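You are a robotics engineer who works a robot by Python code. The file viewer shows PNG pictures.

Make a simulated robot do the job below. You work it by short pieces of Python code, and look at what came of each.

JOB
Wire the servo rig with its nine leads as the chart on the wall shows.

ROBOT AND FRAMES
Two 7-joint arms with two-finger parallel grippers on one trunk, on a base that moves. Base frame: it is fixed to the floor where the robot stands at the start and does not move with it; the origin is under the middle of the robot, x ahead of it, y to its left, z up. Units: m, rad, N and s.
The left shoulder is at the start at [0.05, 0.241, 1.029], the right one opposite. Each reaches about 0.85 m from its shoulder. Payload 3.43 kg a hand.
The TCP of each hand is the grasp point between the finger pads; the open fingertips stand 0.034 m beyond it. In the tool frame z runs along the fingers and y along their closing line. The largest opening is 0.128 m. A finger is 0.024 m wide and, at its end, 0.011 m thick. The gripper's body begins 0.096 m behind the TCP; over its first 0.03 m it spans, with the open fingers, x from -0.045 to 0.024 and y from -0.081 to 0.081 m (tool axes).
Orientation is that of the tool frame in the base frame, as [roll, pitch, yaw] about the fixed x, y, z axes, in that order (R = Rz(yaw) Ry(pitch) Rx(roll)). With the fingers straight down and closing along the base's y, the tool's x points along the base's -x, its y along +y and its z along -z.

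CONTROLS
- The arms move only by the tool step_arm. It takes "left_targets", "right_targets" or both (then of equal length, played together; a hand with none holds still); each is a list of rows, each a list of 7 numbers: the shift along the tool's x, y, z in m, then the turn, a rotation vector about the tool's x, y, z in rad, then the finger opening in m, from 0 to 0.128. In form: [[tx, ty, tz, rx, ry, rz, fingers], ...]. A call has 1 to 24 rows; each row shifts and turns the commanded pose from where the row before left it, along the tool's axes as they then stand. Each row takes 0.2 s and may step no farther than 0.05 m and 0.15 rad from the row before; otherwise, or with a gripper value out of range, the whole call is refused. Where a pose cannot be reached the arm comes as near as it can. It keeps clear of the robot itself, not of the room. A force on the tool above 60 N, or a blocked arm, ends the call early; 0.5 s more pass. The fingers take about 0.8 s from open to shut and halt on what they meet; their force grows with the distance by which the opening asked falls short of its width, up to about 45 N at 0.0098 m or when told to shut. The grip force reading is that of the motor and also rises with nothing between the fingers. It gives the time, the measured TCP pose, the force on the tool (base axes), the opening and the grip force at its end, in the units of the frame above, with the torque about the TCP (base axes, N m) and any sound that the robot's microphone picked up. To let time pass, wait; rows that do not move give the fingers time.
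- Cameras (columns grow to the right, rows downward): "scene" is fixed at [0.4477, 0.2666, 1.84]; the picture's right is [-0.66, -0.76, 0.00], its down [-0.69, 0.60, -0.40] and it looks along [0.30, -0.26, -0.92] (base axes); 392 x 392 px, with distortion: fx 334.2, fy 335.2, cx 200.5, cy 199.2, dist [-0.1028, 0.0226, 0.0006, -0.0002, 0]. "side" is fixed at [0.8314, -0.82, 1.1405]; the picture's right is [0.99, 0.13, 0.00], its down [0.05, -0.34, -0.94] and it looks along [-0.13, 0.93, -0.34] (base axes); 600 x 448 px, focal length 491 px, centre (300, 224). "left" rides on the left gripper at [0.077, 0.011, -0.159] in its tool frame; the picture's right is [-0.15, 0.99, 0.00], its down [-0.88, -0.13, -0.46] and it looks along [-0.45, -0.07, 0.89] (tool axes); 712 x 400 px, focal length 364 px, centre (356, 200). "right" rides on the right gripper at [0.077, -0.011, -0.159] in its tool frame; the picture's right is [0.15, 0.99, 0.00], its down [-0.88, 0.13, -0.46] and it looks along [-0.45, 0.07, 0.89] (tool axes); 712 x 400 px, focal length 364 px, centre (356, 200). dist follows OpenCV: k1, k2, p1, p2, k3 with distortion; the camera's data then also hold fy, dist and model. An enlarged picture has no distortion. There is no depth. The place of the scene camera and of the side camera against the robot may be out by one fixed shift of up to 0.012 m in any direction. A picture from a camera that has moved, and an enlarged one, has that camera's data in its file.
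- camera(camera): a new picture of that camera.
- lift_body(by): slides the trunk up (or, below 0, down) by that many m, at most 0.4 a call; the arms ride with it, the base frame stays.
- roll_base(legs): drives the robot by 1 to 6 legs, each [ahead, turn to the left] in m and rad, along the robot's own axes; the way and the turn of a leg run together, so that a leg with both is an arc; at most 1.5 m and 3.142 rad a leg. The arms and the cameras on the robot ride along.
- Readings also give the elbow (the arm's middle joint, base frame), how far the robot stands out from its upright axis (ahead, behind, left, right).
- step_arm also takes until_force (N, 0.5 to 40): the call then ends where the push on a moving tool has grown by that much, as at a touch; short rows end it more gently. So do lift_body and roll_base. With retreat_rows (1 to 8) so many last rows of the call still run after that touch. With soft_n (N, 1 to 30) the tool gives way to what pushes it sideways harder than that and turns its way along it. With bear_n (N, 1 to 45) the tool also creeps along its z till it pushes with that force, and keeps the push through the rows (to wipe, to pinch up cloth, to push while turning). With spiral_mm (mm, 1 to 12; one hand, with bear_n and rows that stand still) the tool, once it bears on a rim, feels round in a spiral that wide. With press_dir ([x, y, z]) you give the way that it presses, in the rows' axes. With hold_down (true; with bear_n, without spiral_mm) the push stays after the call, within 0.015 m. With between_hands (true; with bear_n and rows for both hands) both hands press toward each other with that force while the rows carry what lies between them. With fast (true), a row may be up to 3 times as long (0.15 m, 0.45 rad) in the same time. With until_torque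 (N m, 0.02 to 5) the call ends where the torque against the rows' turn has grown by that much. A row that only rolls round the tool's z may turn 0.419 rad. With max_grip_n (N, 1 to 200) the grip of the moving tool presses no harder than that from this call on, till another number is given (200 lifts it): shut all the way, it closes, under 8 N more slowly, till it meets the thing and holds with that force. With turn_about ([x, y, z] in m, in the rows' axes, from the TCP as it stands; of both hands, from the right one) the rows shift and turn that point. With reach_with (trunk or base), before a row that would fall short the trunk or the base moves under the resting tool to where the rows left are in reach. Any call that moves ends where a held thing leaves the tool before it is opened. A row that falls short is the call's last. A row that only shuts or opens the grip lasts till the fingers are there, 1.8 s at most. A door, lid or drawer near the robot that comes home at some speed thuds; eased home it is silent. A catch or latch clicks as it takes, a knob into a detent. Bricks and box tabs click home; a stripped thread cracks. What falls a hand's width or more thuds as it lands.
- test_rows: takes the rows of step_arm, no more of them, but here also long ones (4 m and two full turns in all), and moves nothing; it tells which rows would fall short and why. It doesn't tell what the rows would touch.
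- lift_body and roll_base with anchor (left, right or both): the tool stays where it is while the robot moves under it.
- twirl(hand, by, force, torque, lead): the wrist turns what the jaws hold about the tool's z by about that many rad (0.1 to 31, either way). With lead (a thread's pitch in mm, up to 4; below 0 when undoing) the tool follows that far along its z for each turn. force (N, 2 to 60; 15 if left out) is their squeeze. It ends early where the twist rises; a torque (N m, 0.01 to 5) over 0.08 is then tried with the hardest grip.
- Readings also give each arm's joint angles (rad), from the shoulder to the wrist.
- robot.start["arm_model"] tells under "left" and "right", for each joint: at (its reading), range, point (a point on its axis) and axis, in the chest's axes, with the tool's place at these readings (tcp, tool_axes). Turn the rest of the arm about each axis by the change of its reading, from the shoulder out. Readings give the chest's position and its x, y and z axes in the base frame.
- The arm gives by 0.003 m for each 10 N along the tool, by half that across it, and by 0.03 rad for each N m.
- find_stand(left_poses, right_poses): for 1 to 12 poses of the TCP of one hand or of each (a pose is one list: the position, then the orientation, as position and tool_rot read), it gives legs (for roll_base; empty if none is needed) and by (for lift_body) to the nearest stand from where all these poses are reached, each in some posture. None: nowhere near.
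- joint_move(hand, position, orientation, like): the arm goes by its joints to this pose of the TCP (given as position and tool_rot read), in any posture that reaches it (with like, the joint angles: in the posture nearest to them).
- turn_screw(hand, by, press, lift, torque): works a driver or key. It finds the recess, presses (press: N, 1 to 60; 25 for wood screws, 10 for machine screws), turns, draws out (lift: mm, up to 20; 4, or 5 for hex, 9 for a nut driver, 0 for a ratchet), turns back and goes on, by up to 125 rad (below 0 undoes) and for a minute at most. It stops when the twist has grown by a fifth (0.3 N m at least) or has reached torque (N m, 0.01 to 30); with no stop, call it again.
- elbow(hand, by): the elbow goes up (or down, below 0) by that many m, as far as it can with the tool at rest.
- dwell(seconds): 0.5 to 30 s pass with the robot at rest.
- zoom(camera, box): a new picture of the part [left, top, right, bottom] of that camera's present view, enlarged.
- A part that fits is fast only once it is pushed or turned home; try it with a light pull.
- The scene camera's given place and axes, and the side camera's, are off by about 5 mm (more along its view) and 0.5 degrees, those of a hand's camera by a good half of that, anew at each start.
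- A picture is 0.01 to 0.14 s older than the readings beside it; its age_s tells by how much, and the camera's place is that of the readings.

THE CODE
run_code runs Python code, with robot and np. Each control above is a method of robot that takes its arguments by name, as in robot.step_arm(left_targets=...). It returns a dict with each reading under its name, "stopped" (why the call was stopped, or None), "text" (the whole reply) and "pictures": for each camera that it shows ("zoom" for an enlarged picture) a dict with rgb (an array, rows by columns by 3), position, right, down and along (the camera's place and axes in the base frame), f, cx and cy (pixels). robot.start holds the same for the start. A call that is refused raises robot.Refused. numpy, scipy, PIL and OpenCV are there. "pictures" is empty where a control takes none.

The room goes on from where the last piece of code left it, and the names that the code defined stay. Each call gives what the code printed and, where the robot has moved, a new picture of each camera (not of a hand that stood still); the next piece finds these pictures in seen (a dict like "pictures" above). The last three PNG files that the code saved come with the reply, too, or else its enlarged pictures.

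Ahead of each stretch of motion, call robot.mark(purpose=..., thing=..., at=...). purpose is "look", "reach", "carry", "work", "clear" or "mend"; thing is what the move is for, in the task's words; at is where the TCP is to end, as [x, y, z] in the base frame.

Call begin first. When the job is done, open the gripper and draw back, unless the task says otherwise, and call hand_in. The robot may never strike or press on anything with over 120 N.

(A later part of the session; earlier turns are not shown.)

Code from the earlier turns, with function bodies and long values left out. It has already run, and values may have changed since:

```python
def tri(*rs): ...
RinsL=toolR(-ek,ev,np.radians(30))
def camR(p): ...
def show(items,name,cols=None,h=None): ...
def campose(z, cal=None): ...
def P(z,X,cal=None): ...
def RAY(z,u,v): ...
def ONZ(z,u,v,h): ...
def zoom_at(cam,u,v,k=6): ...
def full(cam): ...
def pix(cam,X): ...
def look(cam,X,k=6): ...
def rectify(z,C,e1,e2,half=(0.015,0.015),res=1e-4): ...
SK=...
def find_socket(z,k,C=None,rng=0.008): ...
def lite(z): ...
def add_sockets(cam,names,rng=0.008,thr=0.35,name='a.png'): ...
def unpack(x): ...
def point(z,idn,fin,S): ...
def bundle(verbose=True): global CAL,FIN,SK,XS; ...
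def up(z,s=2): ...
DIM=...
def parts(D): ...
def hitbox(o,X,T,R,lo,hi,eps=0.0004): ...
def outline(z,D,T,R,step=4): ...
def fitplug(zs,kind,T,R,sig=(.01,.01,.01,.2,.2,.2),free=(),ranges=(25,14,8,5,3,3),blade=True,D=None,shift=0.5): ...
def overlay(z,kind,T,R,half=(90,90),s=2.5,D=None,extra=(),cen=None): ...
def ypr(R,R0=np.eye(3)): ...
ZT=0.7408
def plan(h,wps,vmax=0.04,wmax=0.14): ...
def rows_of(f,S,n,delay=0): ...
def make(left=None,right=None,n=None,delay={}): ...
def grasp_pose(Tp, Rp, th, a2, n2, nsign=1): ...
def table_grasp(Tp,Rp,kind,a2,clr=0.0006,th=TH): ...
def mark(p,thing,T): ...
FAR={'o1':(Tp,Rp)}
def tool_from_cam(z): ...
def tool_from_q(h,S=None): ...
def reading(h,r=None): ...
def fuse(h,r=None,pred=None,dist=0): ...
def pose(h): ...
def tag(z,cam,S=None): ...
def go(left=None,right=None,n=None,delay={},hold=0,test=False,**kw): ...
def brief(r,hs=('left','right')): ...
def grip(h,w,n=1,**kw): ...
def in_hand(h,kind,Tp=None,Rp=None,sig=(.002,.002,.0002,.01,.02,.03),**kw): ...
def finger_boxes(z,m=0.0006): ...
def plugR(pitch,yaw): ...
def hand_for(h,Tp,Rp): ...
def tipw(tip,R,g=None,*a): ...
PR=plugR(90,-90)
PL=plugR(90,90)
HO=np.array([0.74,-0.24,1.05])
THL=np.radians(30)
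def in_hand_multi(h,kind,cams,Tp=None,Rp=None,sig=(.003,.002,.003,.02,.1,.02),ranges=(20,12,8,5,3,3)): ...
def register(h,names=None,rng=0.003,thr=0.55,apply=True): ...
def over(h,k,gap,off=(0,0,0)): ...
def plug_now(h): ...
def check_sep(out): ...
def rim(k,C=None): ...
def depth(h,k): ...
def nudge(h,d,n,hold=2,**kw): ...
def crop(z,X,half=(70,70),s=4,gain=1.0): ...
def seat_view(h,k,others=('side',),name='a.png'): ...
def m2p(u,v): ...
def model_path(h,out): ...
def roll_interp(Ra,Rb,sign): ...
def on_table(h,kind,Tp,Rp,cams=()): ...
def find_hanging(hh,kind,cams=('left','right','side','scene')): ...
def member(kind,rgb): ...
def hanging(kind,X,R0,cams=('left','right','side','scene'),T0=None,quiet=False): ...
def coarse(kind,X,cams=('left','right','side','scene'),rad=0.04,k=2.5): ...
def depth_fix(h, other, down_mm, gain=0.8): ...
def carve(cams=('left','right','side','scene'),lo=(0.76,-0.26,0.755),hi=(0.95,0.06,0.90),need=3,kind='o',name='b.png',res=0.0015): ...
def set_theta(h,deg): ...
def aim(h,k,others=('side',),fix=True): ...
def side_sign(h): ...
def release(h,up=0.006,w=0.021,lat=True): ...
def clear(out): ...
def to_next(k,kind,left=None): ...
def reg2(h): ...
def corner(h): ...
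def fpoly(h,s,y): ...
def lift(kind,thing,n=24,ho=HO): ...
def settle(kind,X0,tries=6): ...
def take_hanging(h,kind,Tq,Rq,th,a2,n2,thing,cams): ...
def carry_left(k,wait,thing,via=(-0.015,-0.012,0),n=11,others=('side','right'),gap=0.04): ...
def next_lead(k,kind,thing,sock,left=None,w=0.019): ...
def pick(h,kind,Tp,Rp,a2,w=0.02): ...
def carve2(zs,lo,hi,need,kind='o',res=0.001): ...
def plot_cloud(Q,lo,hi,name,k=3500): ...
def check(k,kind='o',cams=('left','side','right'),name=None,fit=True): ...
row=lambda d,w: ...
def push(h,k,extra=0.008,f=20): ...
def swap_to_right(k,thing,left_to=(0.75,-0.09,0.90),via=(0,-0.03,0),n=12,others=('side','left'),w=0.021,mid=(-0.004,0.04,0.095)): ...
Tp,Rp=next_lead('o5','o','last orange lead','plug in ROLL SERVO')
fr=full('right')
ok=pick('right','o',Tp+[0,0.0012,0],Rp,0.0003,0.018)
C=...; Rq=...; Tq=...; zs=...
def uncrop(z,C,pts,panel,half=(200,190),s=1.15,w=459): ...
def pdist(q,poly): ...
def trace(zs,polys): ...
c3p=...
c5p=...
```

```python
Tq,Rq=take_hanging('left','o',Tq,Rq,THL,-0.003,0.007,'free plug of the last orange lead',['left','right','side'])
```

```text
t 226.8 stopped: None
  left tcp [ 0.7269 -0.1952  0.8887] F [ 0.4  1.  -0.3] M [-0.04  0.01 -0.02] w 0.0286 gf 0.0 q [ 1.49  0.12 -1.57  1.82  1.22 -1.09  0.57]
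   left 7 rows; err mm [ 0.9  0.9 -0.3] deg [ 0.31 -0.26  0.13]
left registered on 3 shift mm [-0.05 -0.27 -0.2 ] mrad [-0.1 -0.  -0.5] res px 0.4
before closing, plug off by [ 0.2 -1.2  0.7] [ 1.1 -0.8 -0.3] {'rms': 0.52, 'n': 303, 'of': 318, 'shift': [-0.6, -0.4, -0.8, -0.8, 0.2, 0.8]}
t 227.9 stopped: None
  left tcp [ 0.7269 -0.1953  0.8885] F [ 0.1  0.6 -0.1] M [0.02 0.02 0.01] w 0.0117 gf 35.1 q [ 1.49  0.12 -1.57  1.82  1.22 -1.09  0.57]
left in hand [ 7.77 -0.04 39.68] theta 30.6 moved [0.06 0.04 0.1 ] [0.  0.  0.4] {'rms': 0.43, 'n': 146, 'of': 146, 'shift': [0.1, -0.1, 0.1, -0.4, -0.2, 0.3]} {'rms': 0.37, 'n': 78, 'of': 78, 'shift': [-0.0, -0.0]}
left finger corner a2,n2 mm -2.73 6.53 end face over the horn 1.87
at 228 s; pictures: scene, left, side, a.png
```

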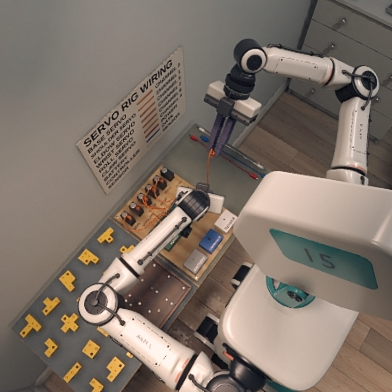

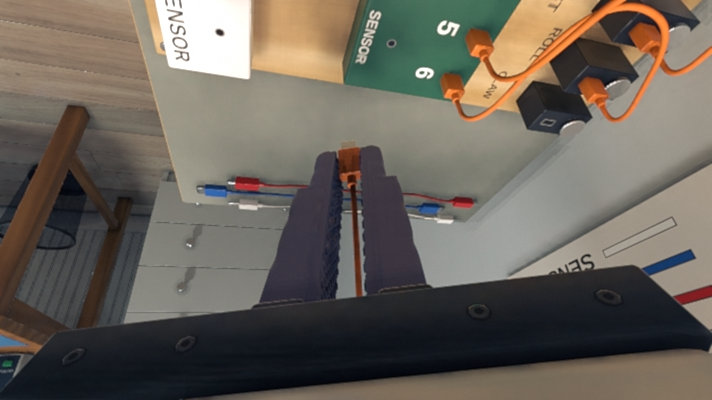

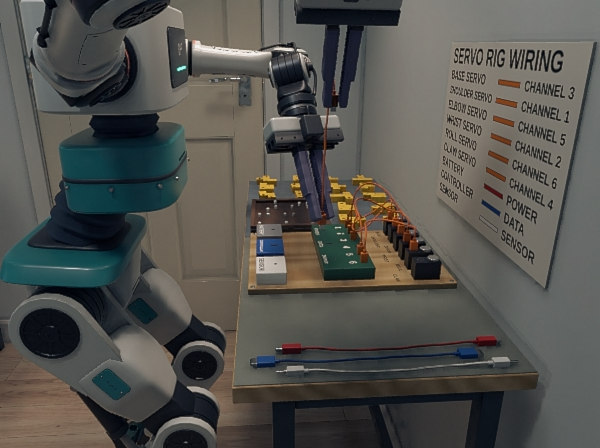

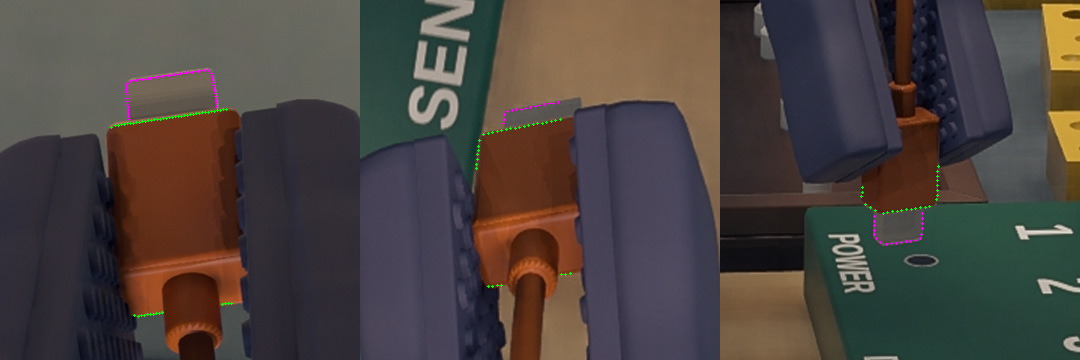

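```python
wl=[over('left','c4',0.035,(-0.052,-0.02,0)),over('left','c4',0.006,(-0.032,0,0))+(None,0.025),over('left','c4',0.005)+(None,0.008)]
wr=[hand_for('right',[0.785,-0.228,0.96],PR),hand_for('right',[0.84,-0.222,0.895],PR)+(None,0.03),hand_for('right',[0.88,-0.225,0.87],PR)+(None,0.012)]
out=make(wl,wr,n=13); check_sep(out); mark('carry','last orange lead to CHANNEL 4',wl[-1][0])
r=go(left=wl,right=wr,n=13); aim('left','c4',('side','right'))
C=SK['c4']+[0.005,0,0.03]
show([crop(look('right',C,3),C,(180,180),1.3),crop(look('side',C,5),C,(180,180),1.3),crop(look('left',C,2),C,(180,180),1.3)],'b.png')
```

```text
plug distance [0.201 0.189 0.171 0.159 0.153 0.151 0.155 0.152 0.147 0.144 0.142 0.141 0.141 0.141] 
v gap [0.03  0.037 0.049 0.06  0.07  0.079 0.087 0.088 0.088 0.088 0.089 0.089 0.09  0.091]
t 230.9 stopped: None
  left tcp [ 0.8091 -0.1201  0.8249] F [-1.1 -0.3  0.3] M [ 0.   -0.03  0.01] w 0.0117 gf 35.1 q [ 1.37  0.29 -1.56  1.52  1.58 -1.01 -0.4 ]
  right tcp [ 0.882  -0.249   0.9063] F [0.2 0.2 0. ] M [0.   0.   0.03] w 0.0119 gf 35.7 q [ 1.76  0.84 -1.86  1.39  2.17 -1.22 -1.14]
   left 13 rows; err mm [ 0.2  0.1 -2.4] deg [-0.12  0.02  0.12]
   right 13 rows; err mm [ 2.2 -1.1  1.7] deg [ 0.08 -0.36 -0.4 ]
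left registered on 3 shift mm [-0.05  0.54  0.43] mrad [-0.1  0.4  0.6] res px 0.4
plug moved in hand [0.14 0.04 0.04] [-0. -0.  0.] {'rms': 0.96, 'n': 25, 'of': 78, 'shift': [-0.0, -0.0]} | socket seen off [-1.5 -3.   0. ] 0.14
  side differs (right,down) mm [2.63 0.48] along own ray 0.74 n 18 of 31 rms 0.74 socket 0.14
right registered on 6 shift mm [ 0.88 -0.08  0.06] mrad [-0.3 -0.2  0.1] res px 0.5
  right differs (right,down) mm [ 0.03 -0.28] along own ray 0.28 n 57 of 66 rms 0.59 socket 0.43
depth fixed by 0.23
tip - socket mm [0.03 0.38 3.54] plug turn [-0.2  0.1  0.1]
at 231 s; pictures: scene, right, left, side, a.png, b.png
```

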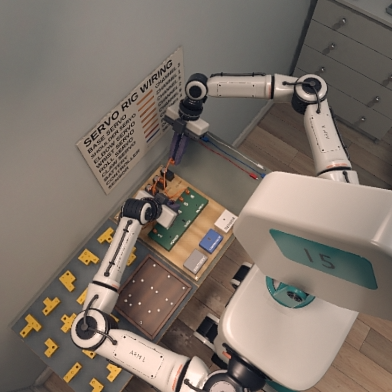

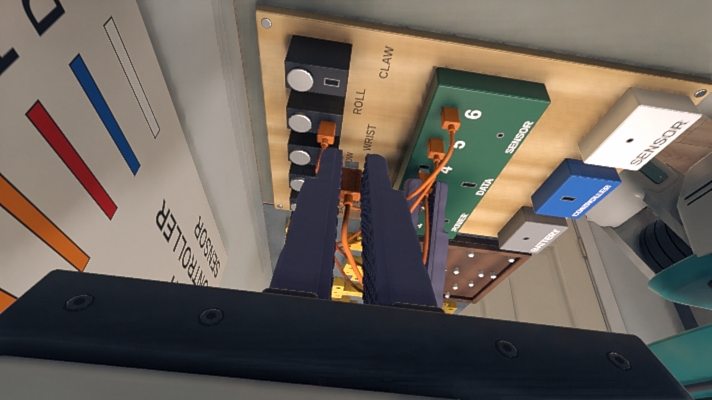

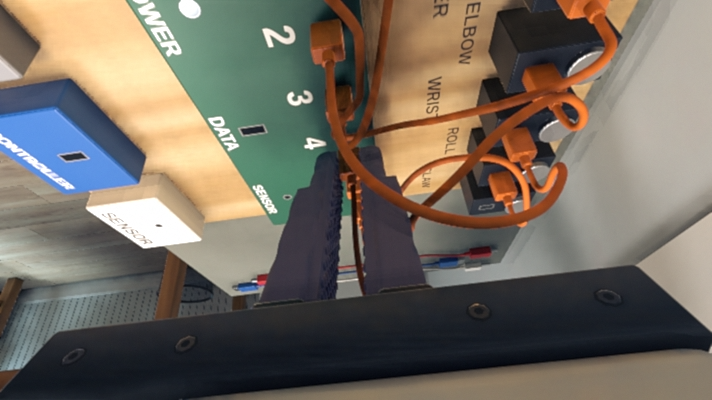

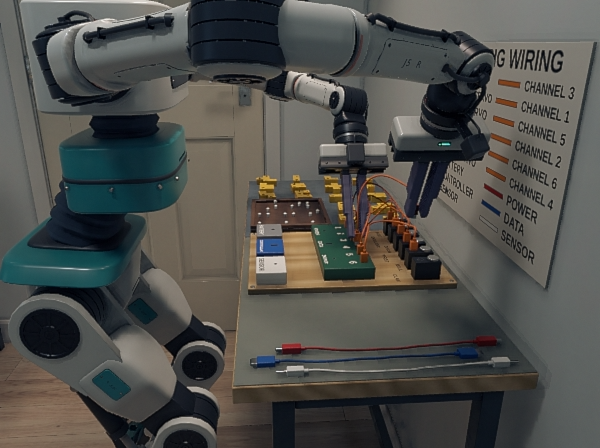

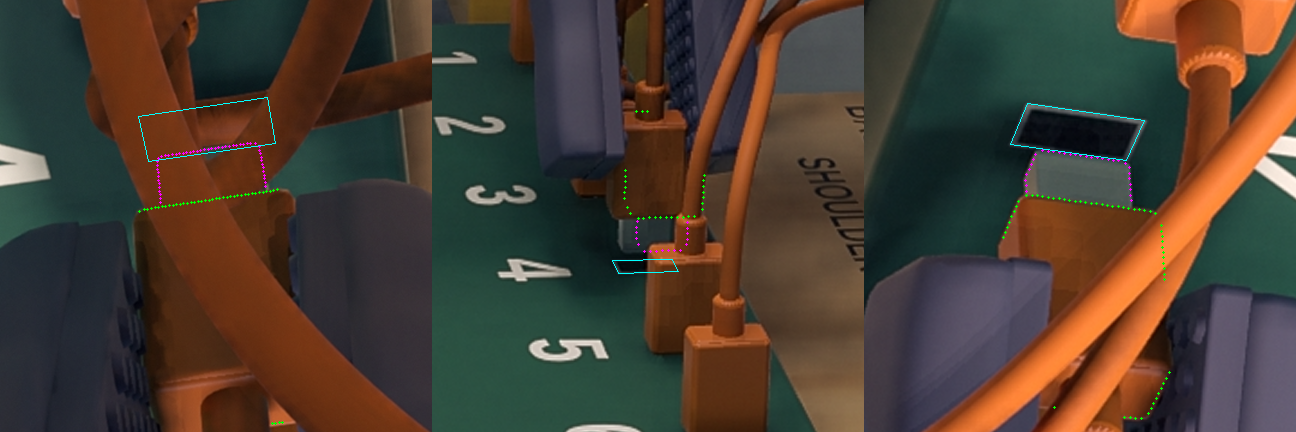

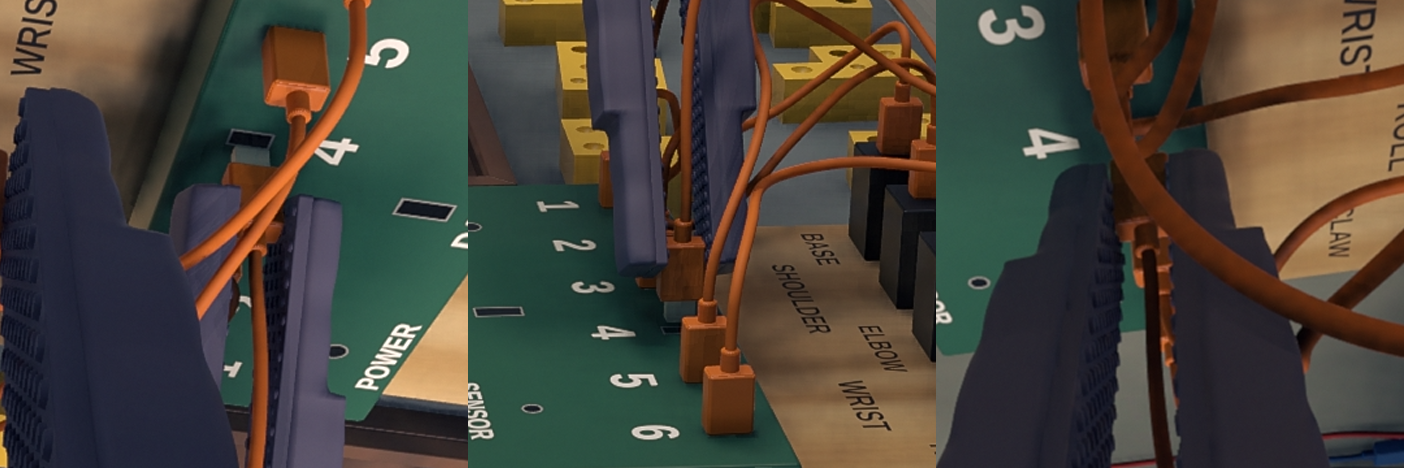

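```python
mark('work','plug into CHANNEL 4',over('left','c4',-0.007)[0])
r=push('left','c4'); seat_view('left','c4',('side','right'))
C=SK['c4']+[0.005,0,0.03]
show([crop(look('right',C,3),C,(180,180),1.3),crop(look('side',C,5),C,(180,180),1.3),crop(look('left',C,2),C,(180,180),1.3)],'b.png')
```

```text
t 233.3 stopped: None
  left tcp [ 0.8096 -0.1197  0.8146] F [-0.8  3.  13.2] M [-0.06  0.04 -0.01] w 0.0117 gf 35.3 q [ 1.35  0.29 -1.57  1.5   1.57 -1.   -0.43]
   ['heard: snap']
   left 11 rows; err mm [ 1.6 -0.9  7.8] deg [-0.3   0.12 -0.35]
left registered on 3 shift mm [-0.53 -0.03 -0.03] mrad [-0.2 -1.  -0.1] res px 0.7
front face - socket mm [ 0.01  0.09 -0.19]
  left body front - socket mm [ 0.    0.03 -0.12] 19 0.5
  side body front - socket mm [-0.01  0.   -0.02] 6 0.15
  right body front - socket mm [ 0.82  0.02 -0.27] 30 0.27
at 233 s; pictures: scene, left, side, a.png, b.png
```

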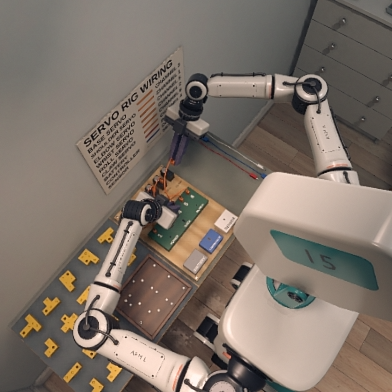

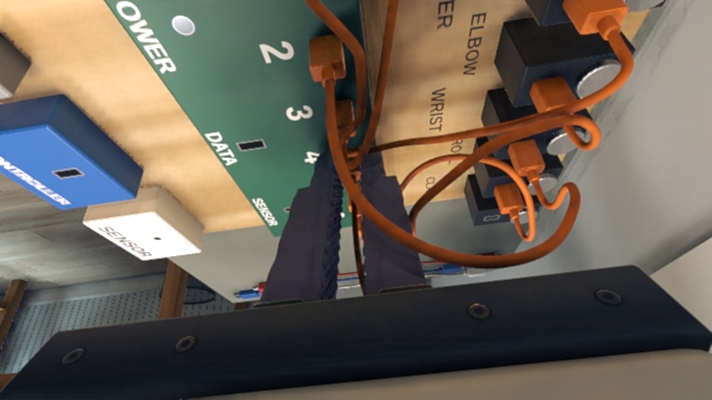

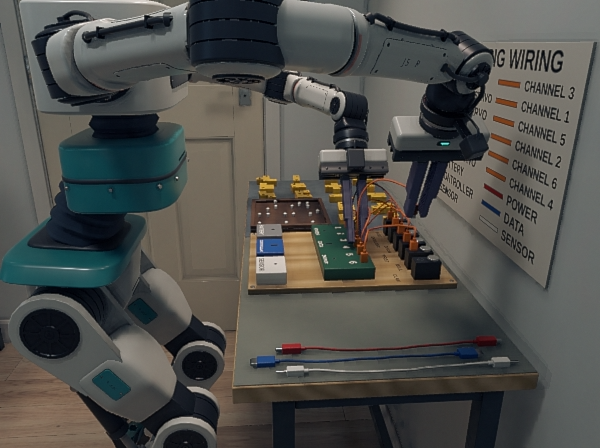

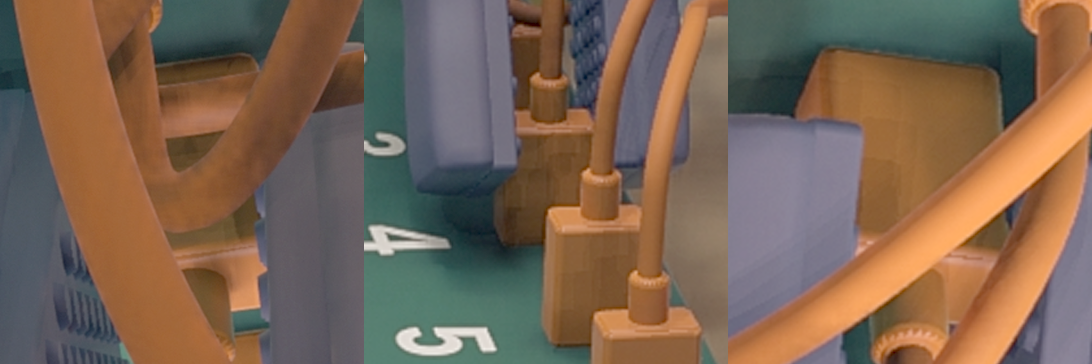

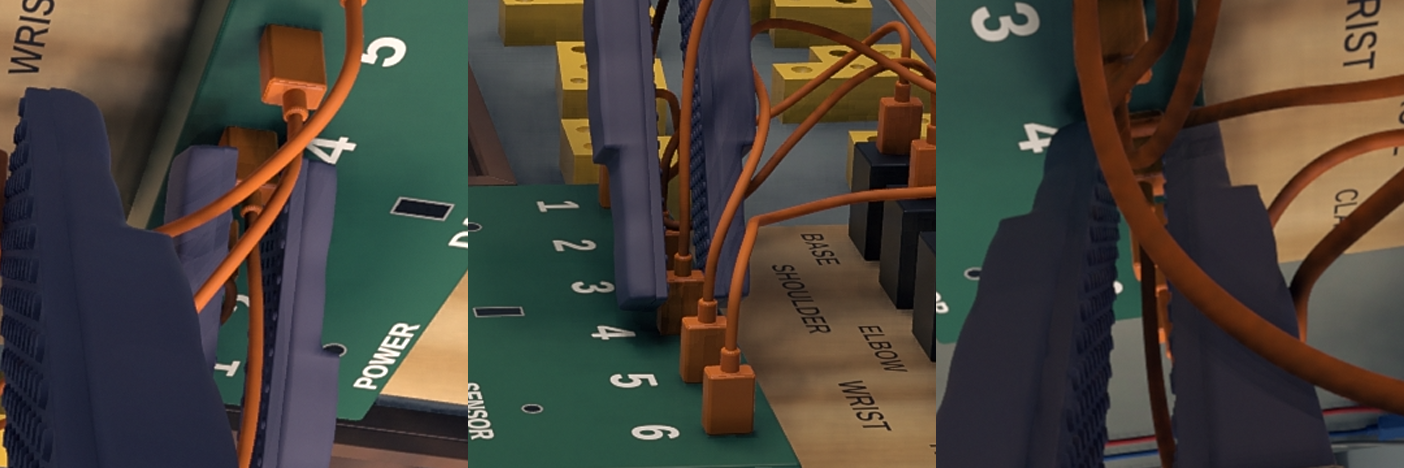

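```python
Tl,Rl=pose('left'); mark('clear','plug in CHANNEL 4',Tl+[-0.03,0.045,0.11])
r=release('left',w=0.0185); Tl,Rl=pose('left')
wl=[(Tl+[-0.002,0.013,0.022],Rl,0.0185,0.008),(Tl+[-0.005,0.036,0.068],Rl,0.02,0.016),(Tl+[-0.03,0.045,0.108],Rl,0.028,0.025),tipw((0.75,-0.085,0.90),RinsL,0.04,0.03)]
wr=[over('right','claw',0.03,(-0.003,-0.015,0)),over('right','claw',0.005)+(None,0.018)]
mark('carry','last orange lead to CLAW SERVO',wr[-1][0])
r=go(left=wl,right=wr,n=13,delay={'right':6}); aim('right','claw',('side','left'))
```

```text
t 234.5 stopped: None
  left tcp [ 0.8088 -0.1199  0.8128] F [-1.1 -0.9 -0.6] M [-0.01 -0.02  0.02] w 0.0188 gf 0.0 q [ 1.35  0.28 -1.57  1.5   1.57 -1.   -0.42]
t 237.6 stopped: None
  left tcp [ 0.7493 -0.0682  0.9288] F [-0.5 -0.2 -0.5] M [-0.01  0.02  0.03] w 0.0397 gf 0.2 q [ 1.54  0.5  -1.45  1.89  1.68 -1.16 -0.2 ]
  right tcp [ 0.904  -0.2446  0.8337] F [ 0.2 -0.6 -0.5] M [ 0.05 -0.01  0.01] w 0.0119 gf 35.6 q [ 1.62  0.74 -1.88  1.24  2.17 -1.14 -1.25]
   left 13 rows; err mm [-1.  -0.2 -0.9] deg [-0.12 -0.27  0.09]
   right 13 rows; err mm [-0.   0.6  0.4] deg [-0.21  0.19  0.24]
right registered on 6 shift mm [0.17 0.42 0.17] mrad [-0.6 -0.3 -0.7] res px 0.5
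plug moved in hand [0.14 0.08 0.11] [ 0. -0.  0.] {'rms': 1.15, 'n': 78, 'of': 78, 'shift': [0.0, -0.0]} | socket seen off [0. 0. 0.] 0.67
  side differs (right,down) mm [0.01 0.04] along own ray 0.05 n 12 of 12 rms 0.48 socket 0.77
  left differs (right,down) mm [ 0.06 -0.32] along own ray 0.32 n 86 of 86 rms 0.48 socket 0.71
depth fixed by 0.27
tip - socket mm [0.01 0.63 4.99] plug turn [-0.2 -0.3 -0.2]
at 238 s; pictures: scene, right, left, side, a.png
```

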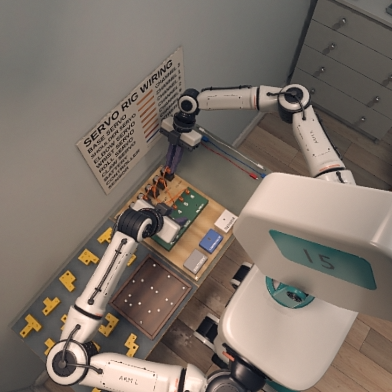

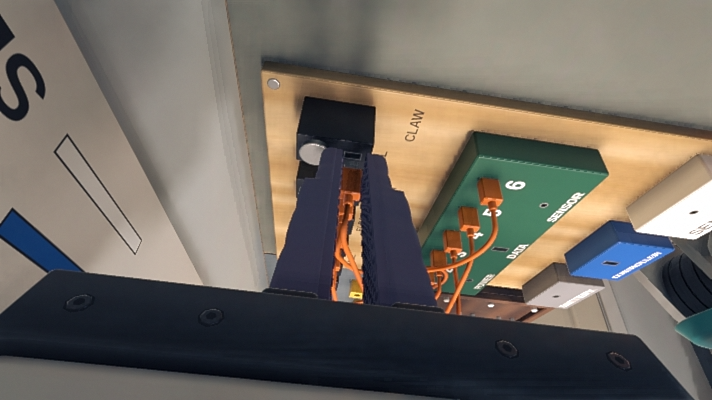

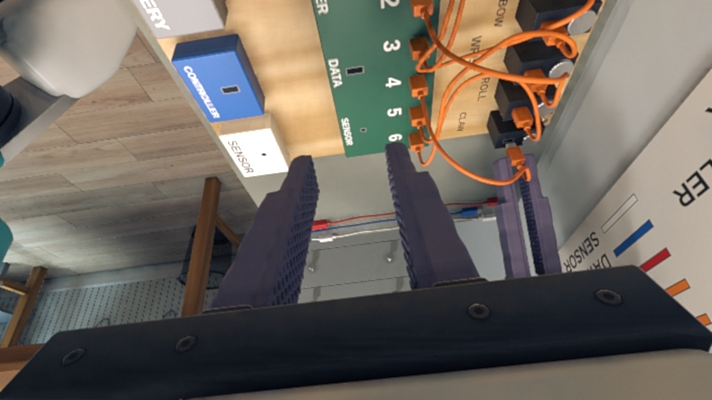

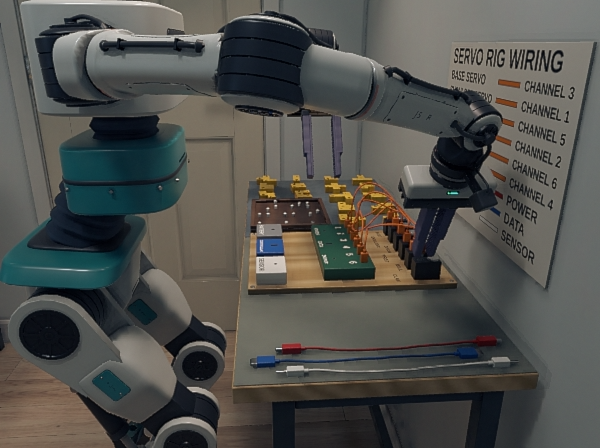

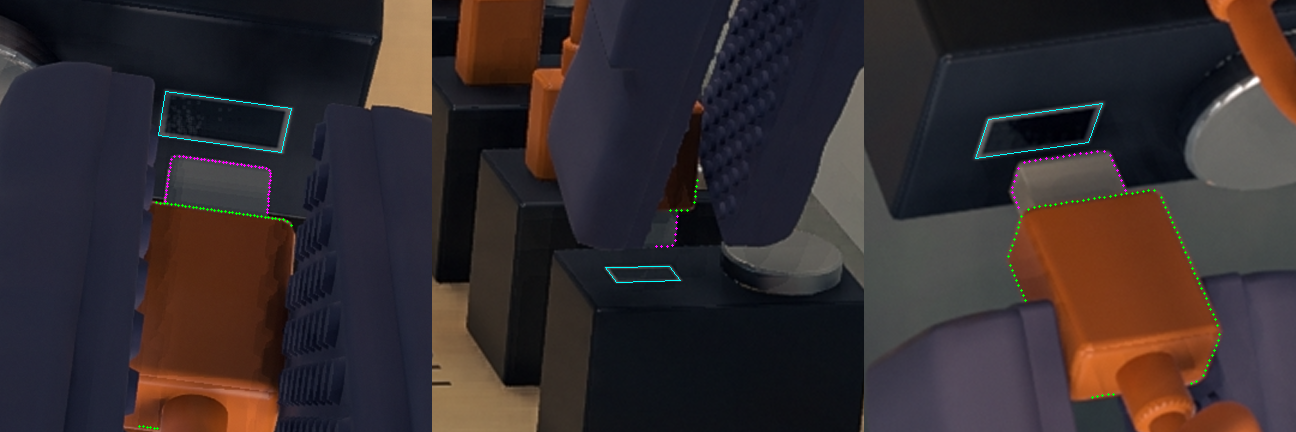

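```python
mark('work','plug into CLAW SERVO',over('right','claw',-0.007)[0])
r=push('right','claw'); seat_view('right','claw',('side','left'))
```

```text
t 240.1 stopped: None
  right tcp [ 0.9034 -0.2457  0.822 ] F [-0.1  0.2 12.2] M [ 0.3   0.07 -0.03] w 0.0119 gf 34.8 q [ 1.58  0.75 -1.88  1.23  2.18 -1.1  -1.29]
   ['heard: snap']
   right 12 rows; err mm [0.5 0.4 8.2] deg [ 0.86 -0.64  0.06]
right registered on 3 shift mm [-0.06 -0.03 -0.37] mrad [-0.2 -0.3  0. ] res px 0.3
front face - socket mm [-0.14 -0.27  0.22]
  right body front - socket mm [-0.28  0.05  0.25] 35 0.57
  side body front - socket mm [-0.05  0.   -0.  ] 1 0.14
  left body front - socket mm [ 0.87  0.07 -0.76] 59 0.68
at 240 s; pictures: scene, right, side, a.png
```

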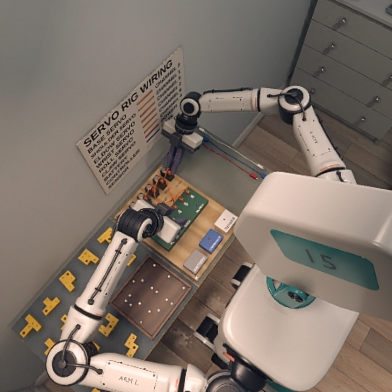

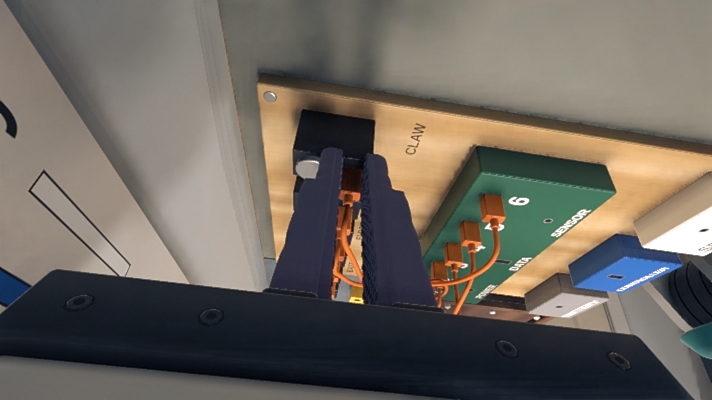

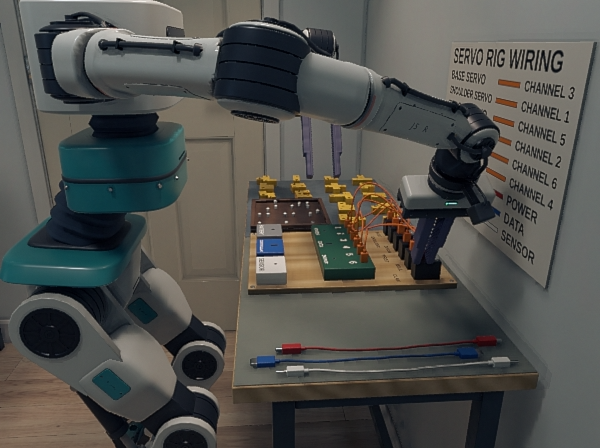

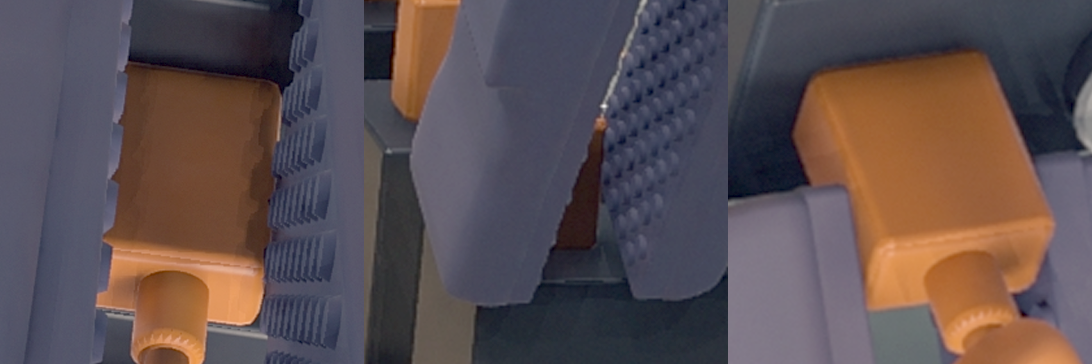

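```python
for k in('red','blue','white'): FAR[k]=(FAR[k][0]+[0.0015,0,0.0003],FAR[k][1])
Tp,Rp=next_lead('red','red','red lead','plug in CLAW SERVO')
print(DIM)
```

```text
t 240.9 stopped: None
  right tcp [ 0.9016 -0.247   0.8207] F [-3.1 -3.1  4.1] M [-0.03 -0.03  0.  ] w 0.0187 gf 0.1 q [ 1.59  0.74 -1.88  1.23  2.17 -1.11 -1.28]
left 20 rows: body max u 0.821 wrist max u 0.748 body min z 0.998 tip z [0.899 0.899 0.899 0.9   0.9   0.9   0.9   0.9   0.9   0.9   0.9  ]
right 20 rows: body max u 0.974 wrist max u 0.902 body min z 0.789 tip z [0.791 0.801 0.842 0.862 0.866 0.868 0.87  0.857 0.831 0.801 0.768]
t 245.6 stopped: None
  left tcp [ 0.7406 -0.0632  0.9303] F [ 0.3 -0.9  0.3] M [-0.01  0.    0.02] w 0.0397 gf 0.0 q [ 1.55  0.52 -1.46  1.92  1.68 -1.16 -0.18]
  right tcp [ 0.9112 -0.4127  0.7833] F [ 0.5 -0.  -0.5] M [-0.01 -0.07 -0.01] w 0.0196 gf 0.0 q [ 1.37  1.21 -2.08  1.84 -0.32 -0.65 -1.14]
   left 20 rows; err mm [ 1.4 -0.4  1.9] deg [0.36 0.14 0.15]
   right 20 rows; err mm [ 1.3  1.3 -0.7] deg [-0.03 -0.2   0.  ]
right registered on 0 shift mm [0. 0. 0.] mrad [0. 0. 0.] res px None
on table [ 0.9543 -0.4135  0.7461] moved [0.69 0.26 0.  ] [ 0.  -0.   0.1] {'rms': 0.66, 'n': 219, 'of': 233, 'shift': [-0.4, -0.1, 0.8, 1.0]}
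{'o': {'L': 0.0177, 'W': 0.0127, 'T': 0.0076, 'bl': 0.007, 'bw': 0.0083, 'bt': 0.0035, 'ch': 0.0005, 'round': False}, 'blue': {'L': 0.02367, 'W': 0.015619999999999998, 'T': 0.00782, 'bl': 0.00933, 'bw': 0.01257, 'bt': 0.00393, 'ch': 0.001, 'round': False}, 'red': {'L': 0.02547, 'W': 0.01062, 'T': 0.01068, 'bl': 0.00914, 'bw': 0.0055, 'bt': 0.0055, 'ch': 0.001, 'round': True}, 'white': {'L': 0.02183, 'W': 0.00993, 'T': 0.00982, 'bl': 0.013720000000000001, 'bw': 0.0035, 'bt': 0.0035, 'ch': 0.0008, 'round': True}}
at 246 s; pictures: scene, right, left, side, b.png
```

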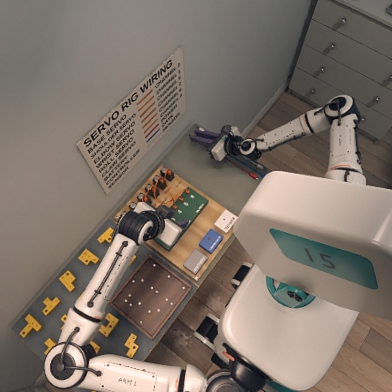

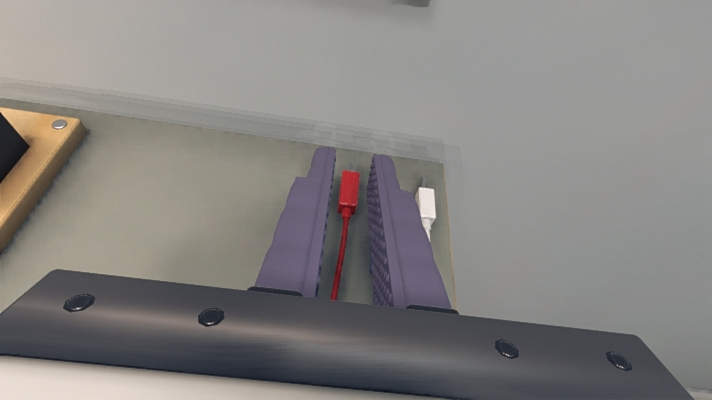

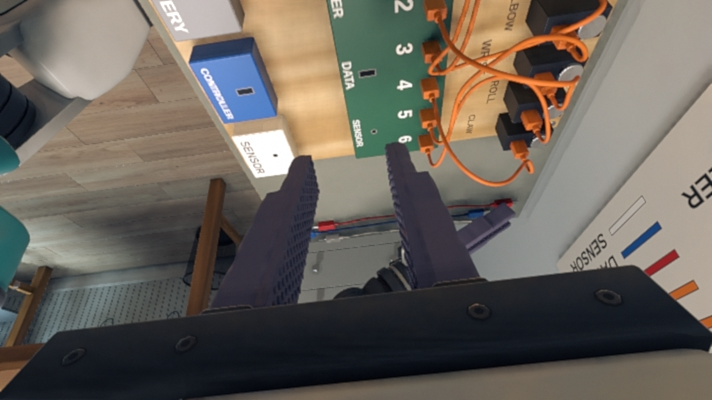

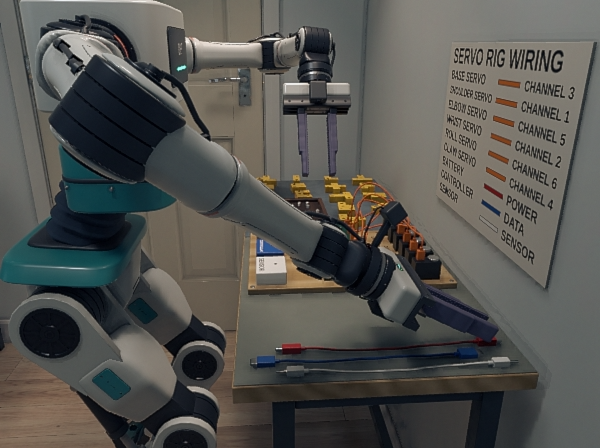

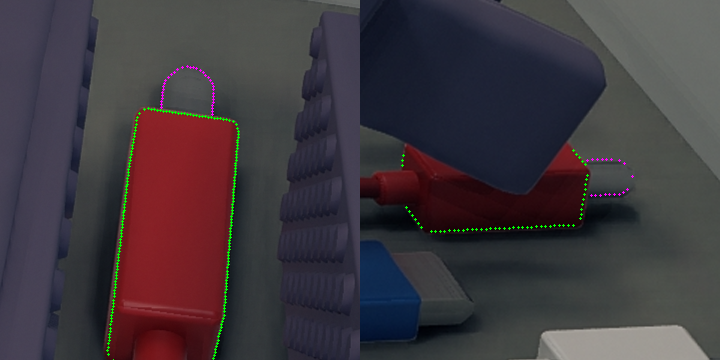

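```python
ok=pick('right','red',Tp,Rp,-0.003,0.018)
if ok:
    HO2=np.array([0.735,-0.24,1.06])
    r=lift('red','red lead',ho=HO2)
    X=settle('red',HO2+[-0.005,0.032,-0.193]); reg2('left'); reg2('right')
    Tq,Rq=hanging('red',X,PL)
```

```text
t 246.7 stopped: None
  right tcp [ 0.9153 -0.4129  0.7675] F [-1.   0.1 -0.3] M [-0.    0.03  0.03] w 0.0196 gf 0.2 q [ 1.35  1.17 -2.1   1.79 -0.38 -0.65 -1.06]
   right 3 rows; err mm [-0.7  1.4 -0.7] deg [ 0.01 -0.22 -0.12]
t 248.0 stopped: None
  right tcp [ 0.9154 -0.4132  0.7672] F [-0.3  0.2  0.4] M [ 0.03 -0.04 -0.01] w 0.0097 gf 35.0 q [ 1.35  1.17 -2.1   1.79 -0.37 -0.64 -1.06]
right registered on 0 shift mm [0. 0. 0.] mrad [0. 0. 0.] res px None
right in hand [-0.56  0.15 43.74] moved [-0.6  0.3  0. ] [-0.1 -0.   0. ] {'rms': 0.35, 'n': 47, 'of': 49, 'shift': [-0.0, -0.0]}
right finger corner a2,n2 mm -2.67 15.67 end face over the horn 6.77
t 253.2 stopped: None
  right tcp [ 0.7365 -0.2611  1.0976] F [0.2 0.2 0.4] M [-0.   -0.01 -0.03] w 0.0097 gf 35.0 q [ 2.34  1.12 -1.87  1.82  2.35 -1.53 -0.79]
   right 24 rows; err mm [ 1.5  0.  -0.8] deg [0.06 0.3  0.01]
[ 0.735  -0.1805  0.8825] 2.79 | [ 0.732  -0.191   0.8825] 2.79 | [ 0.7305 -0.197   0.881 ] 2.85 | [ 0.7305 -0.2     0.878 ] 2.84 | [ 0.7305 -0.1985  0.8795] 2.85 | [ 0.7305 -0.2     0.8765] 2.87 | 
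left registered on 3 shift mm [ 0.01 -0.86  1.43] mrad [-0.9  0.1 -0.2] res px 0.5
right registered on 3 shift mm [-1.47 -0.53 -0.33] mrad [-0.9  1.3  0.8] res px 0.4
hanging [ 0.7301 -0.2018  0.8608] twist/tilt [-17.7   0.8   0.1] {'rms': 0.53, 'n': 261, 'of': 314, 'shift': [-0.1, -1.0, 0.2, -0.9, -0.3, -0.3, 0.1, -0.1]}
at 260 s; pictures: scene, right, side, c.png, a.png
```

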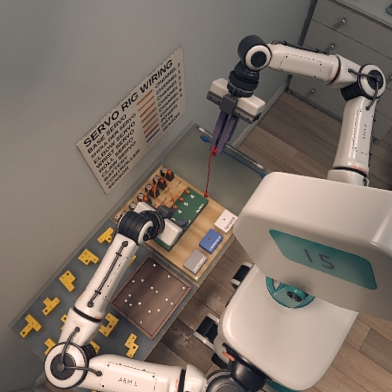

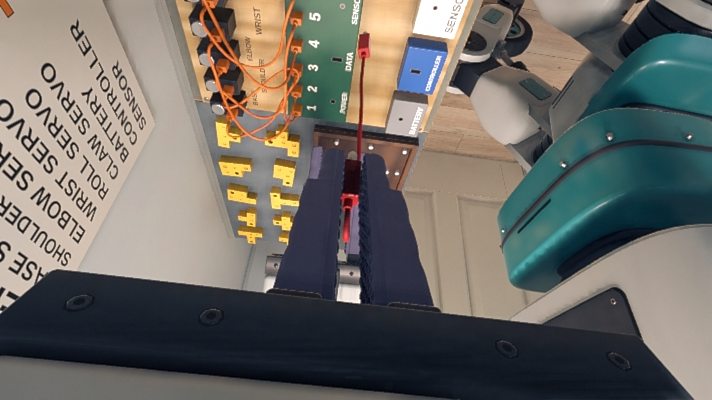

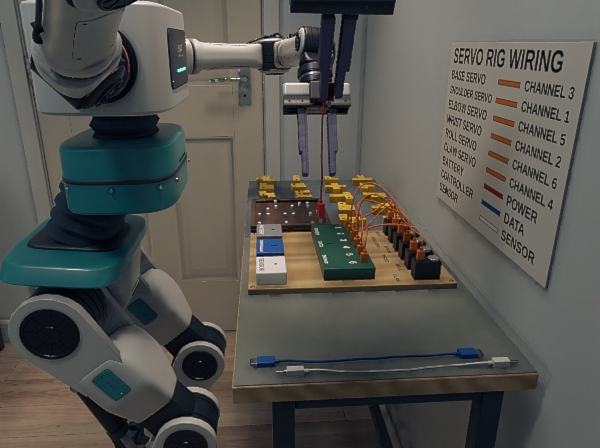

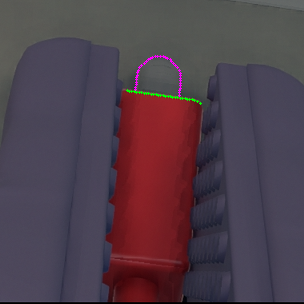

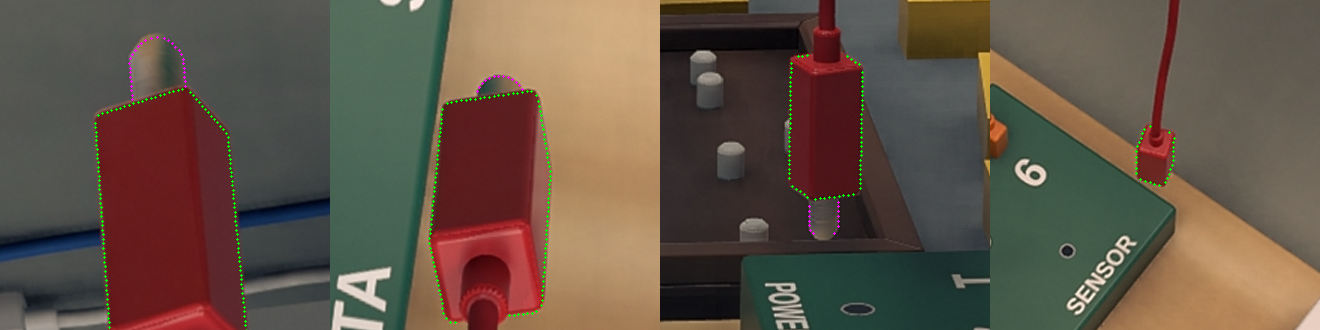

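```python
Tq,Rq=hanging('red',X,Rq,T0=Tq)
Tq,Rq=take_hanging('left','red',Tq,Rq,THL,-0.004,0.008,'free plug of the red lead',['left','right','side'])
```

```text
hanging [ 0.7301 -0.2018  0.8608] twist/tilt [-17.8   0.8   0.1] {'rms': 0.54, 'n': 261, 'of': 314, 'shift': [-0.0, -0.9, 0.2, -0.8, -0.3, -0.3, -0.0, -0.1]}
t 262.0 stopped: None
  left tcp [ 0.7252 -0.1877  0.9002] F [-0.1 -0.3 -0.5] M [0.   0.01 0.  ] w 0.0219 gf 0.0 q [ 1.54  0.13 -1.57  1.82  1.3  -1.08  0.48]
   left 7 rows; err mm [-0.6 -0.4  0.2] deg [-0.12 -0.28 -0.06]
left registered on 2 shift mm [ 0.18 -0.05  0.27] mrad [-0.   0.   0.1] res px 0.3
before closing, plug off by [ 0.8  1.6 -2.3] [1.7 0.2 0.2] {'rms': 0.71, 'n': 300, 'of': 333, 'shift': [-1.2, -0.4, -1.3, 0.6, 0.5, -1.1]}
t 262.8 stopped: None
  left tcp [ 0.7252 -0.1875  0.9003] F [0.3 0.4 0. ] M [-0.02  0.   -0.03] w 0.0097 gf 34.6 q [ 1.54  0.13 -1.57  1.82  1.31 -1.09  0.48]
left in hand [ 6.07 -0.07 43.59] theta 29.9 moved [0.32 0.07 0.41] [-0.4 -0.2  0.4] {'rms': 0.52, 'n': 127, 'of': 129, 'shift': [-0.7, -0.3, -0.8, -0.3, 0.7, -0.8]} {'rms': 0.57, 'n': 51, 'of': 51, 'shift': [-0.0, -0.0]}
left finger corner a2,n2 mm -5.36 9.93 end face over the horn 6.47
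at 263 s; pictures: scene, left, side, a.png
```

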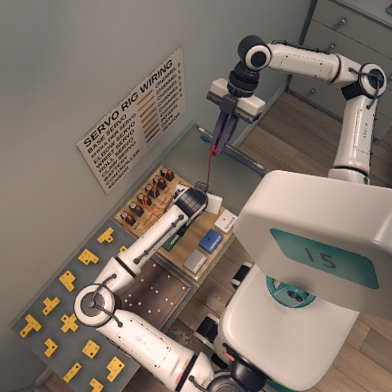

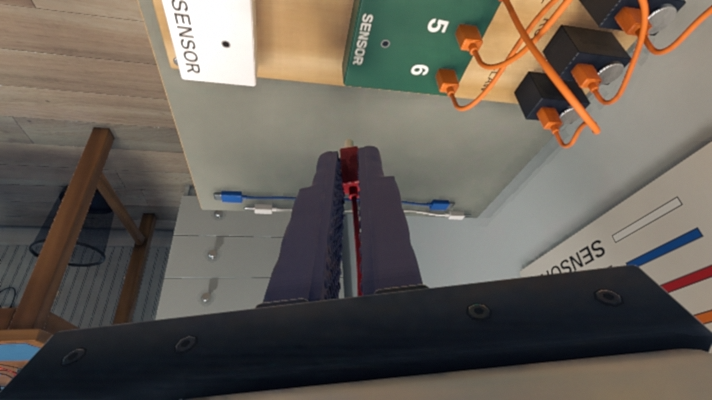

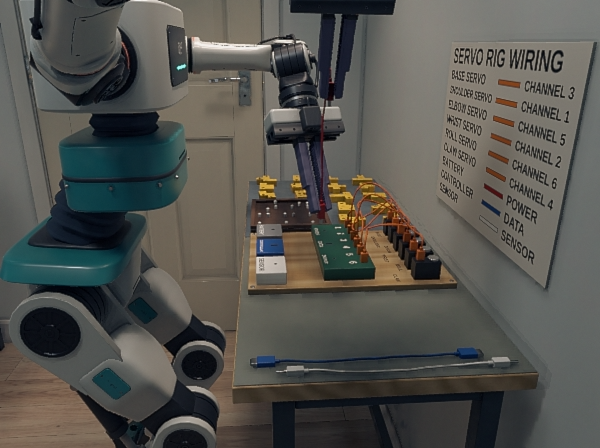

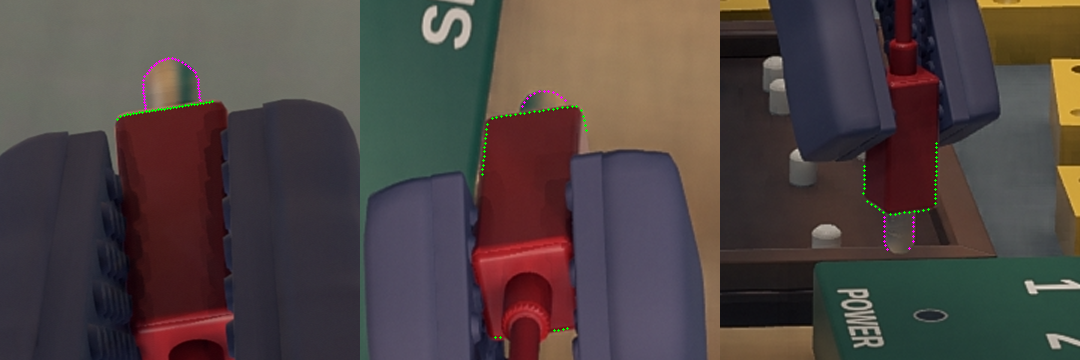

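```python
def carry_box(k,wait,thing,n=12,others=('side','right')):
    Tp,Rp=plug_now('right'); Tl,_=plug_now('left'); wait=np.array(wait)
    wl=[over('left',k,0.04,(0.012,-0.03,0)),over('left',k,0.005)+(None,0.018)]
    wr=[hand_for('right',wait+[-0.02,-0.03,0.045],PR),hand_for('right',wait,PR)+(None,0.02)]
    out=make(wl,wr,n=n); check_sep(out); mark('carry',thing,wl[-1][0])
    r=go(left=wl,right=wr,n=n); aim('left',k,others); return r
r=carry_box('batt',[0.745,-0.10,0.865],'red lead to BATTERY')
```

```text
plug distance [0.203 0.191 0.171 0.156 0.145 0.137 0.132 0.128 0.126 0.127 0.13  0.134 0.137] 
v gap [0.037 0.042 0.049 0.056 0.062 0.067 0.07  0.071 0.072 0.072 0.072 0.071 0.069]
t 265.6 stopped: None
  left tcp [ 0.6516 -0.0137  0.8301] F [0.1 0.7 0. ] M [-0.01  0.   -0.01] w 0.0097 gf 34.1 q [ 1.4   0.75 -1.69  2.3   1.32 -0.95 -0.02]
  right tcp [ 0.7462 -0.1206  0.9031] F [0.8 0.  0.7] M [0.01 0.02 0.02] w 0.0097 gf 35.2 q [ 1.97  0.8  -2.04  2.04  2.   -0.86 -0.54]
   left 12 rows; err mm [-1.8  0.4 -1.7] deg [-0.26 -0.05  0.14]
   right 12 rows; err mm [ 1.3  0.6 -0.3] deg [-0.15 -0.22  0.13]
left registered on 3 shift mm [-0.2   0.46 -0.08] mrad [-0.5  0.1 -0.1] res px 0.7
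plug moved in hand [ 0.06 -0.09  0.01] [-0. -0. -0.] {'rms': 0.48, 'n': 52, 'of': 52, 'shift': [0.0, -0.0]} | socket seen off [ 0.1 -0.2  0. ] 0.2
  side differs (right,down) mm [-0.22 -0.33] along own ray -0.36 n 33 of 33 rms 0.5 socket 0.26
right registered on 2 shift mm [-0.12  0.25 -0.07] mrad [-0.1  0.1  0.1] res px 0.6
  right differs (right,down) mm [0.13 0.32] along own ray -0.27 n 88 of 89 rms 0.86 socket 0.27
depth fixed by -0.27
tip - socket mm [-1.4   0.77  3.76] plug turn [-0.1  0.3 -0.1]
at 266 s; pictures: scene, right, left, side, a.png
```

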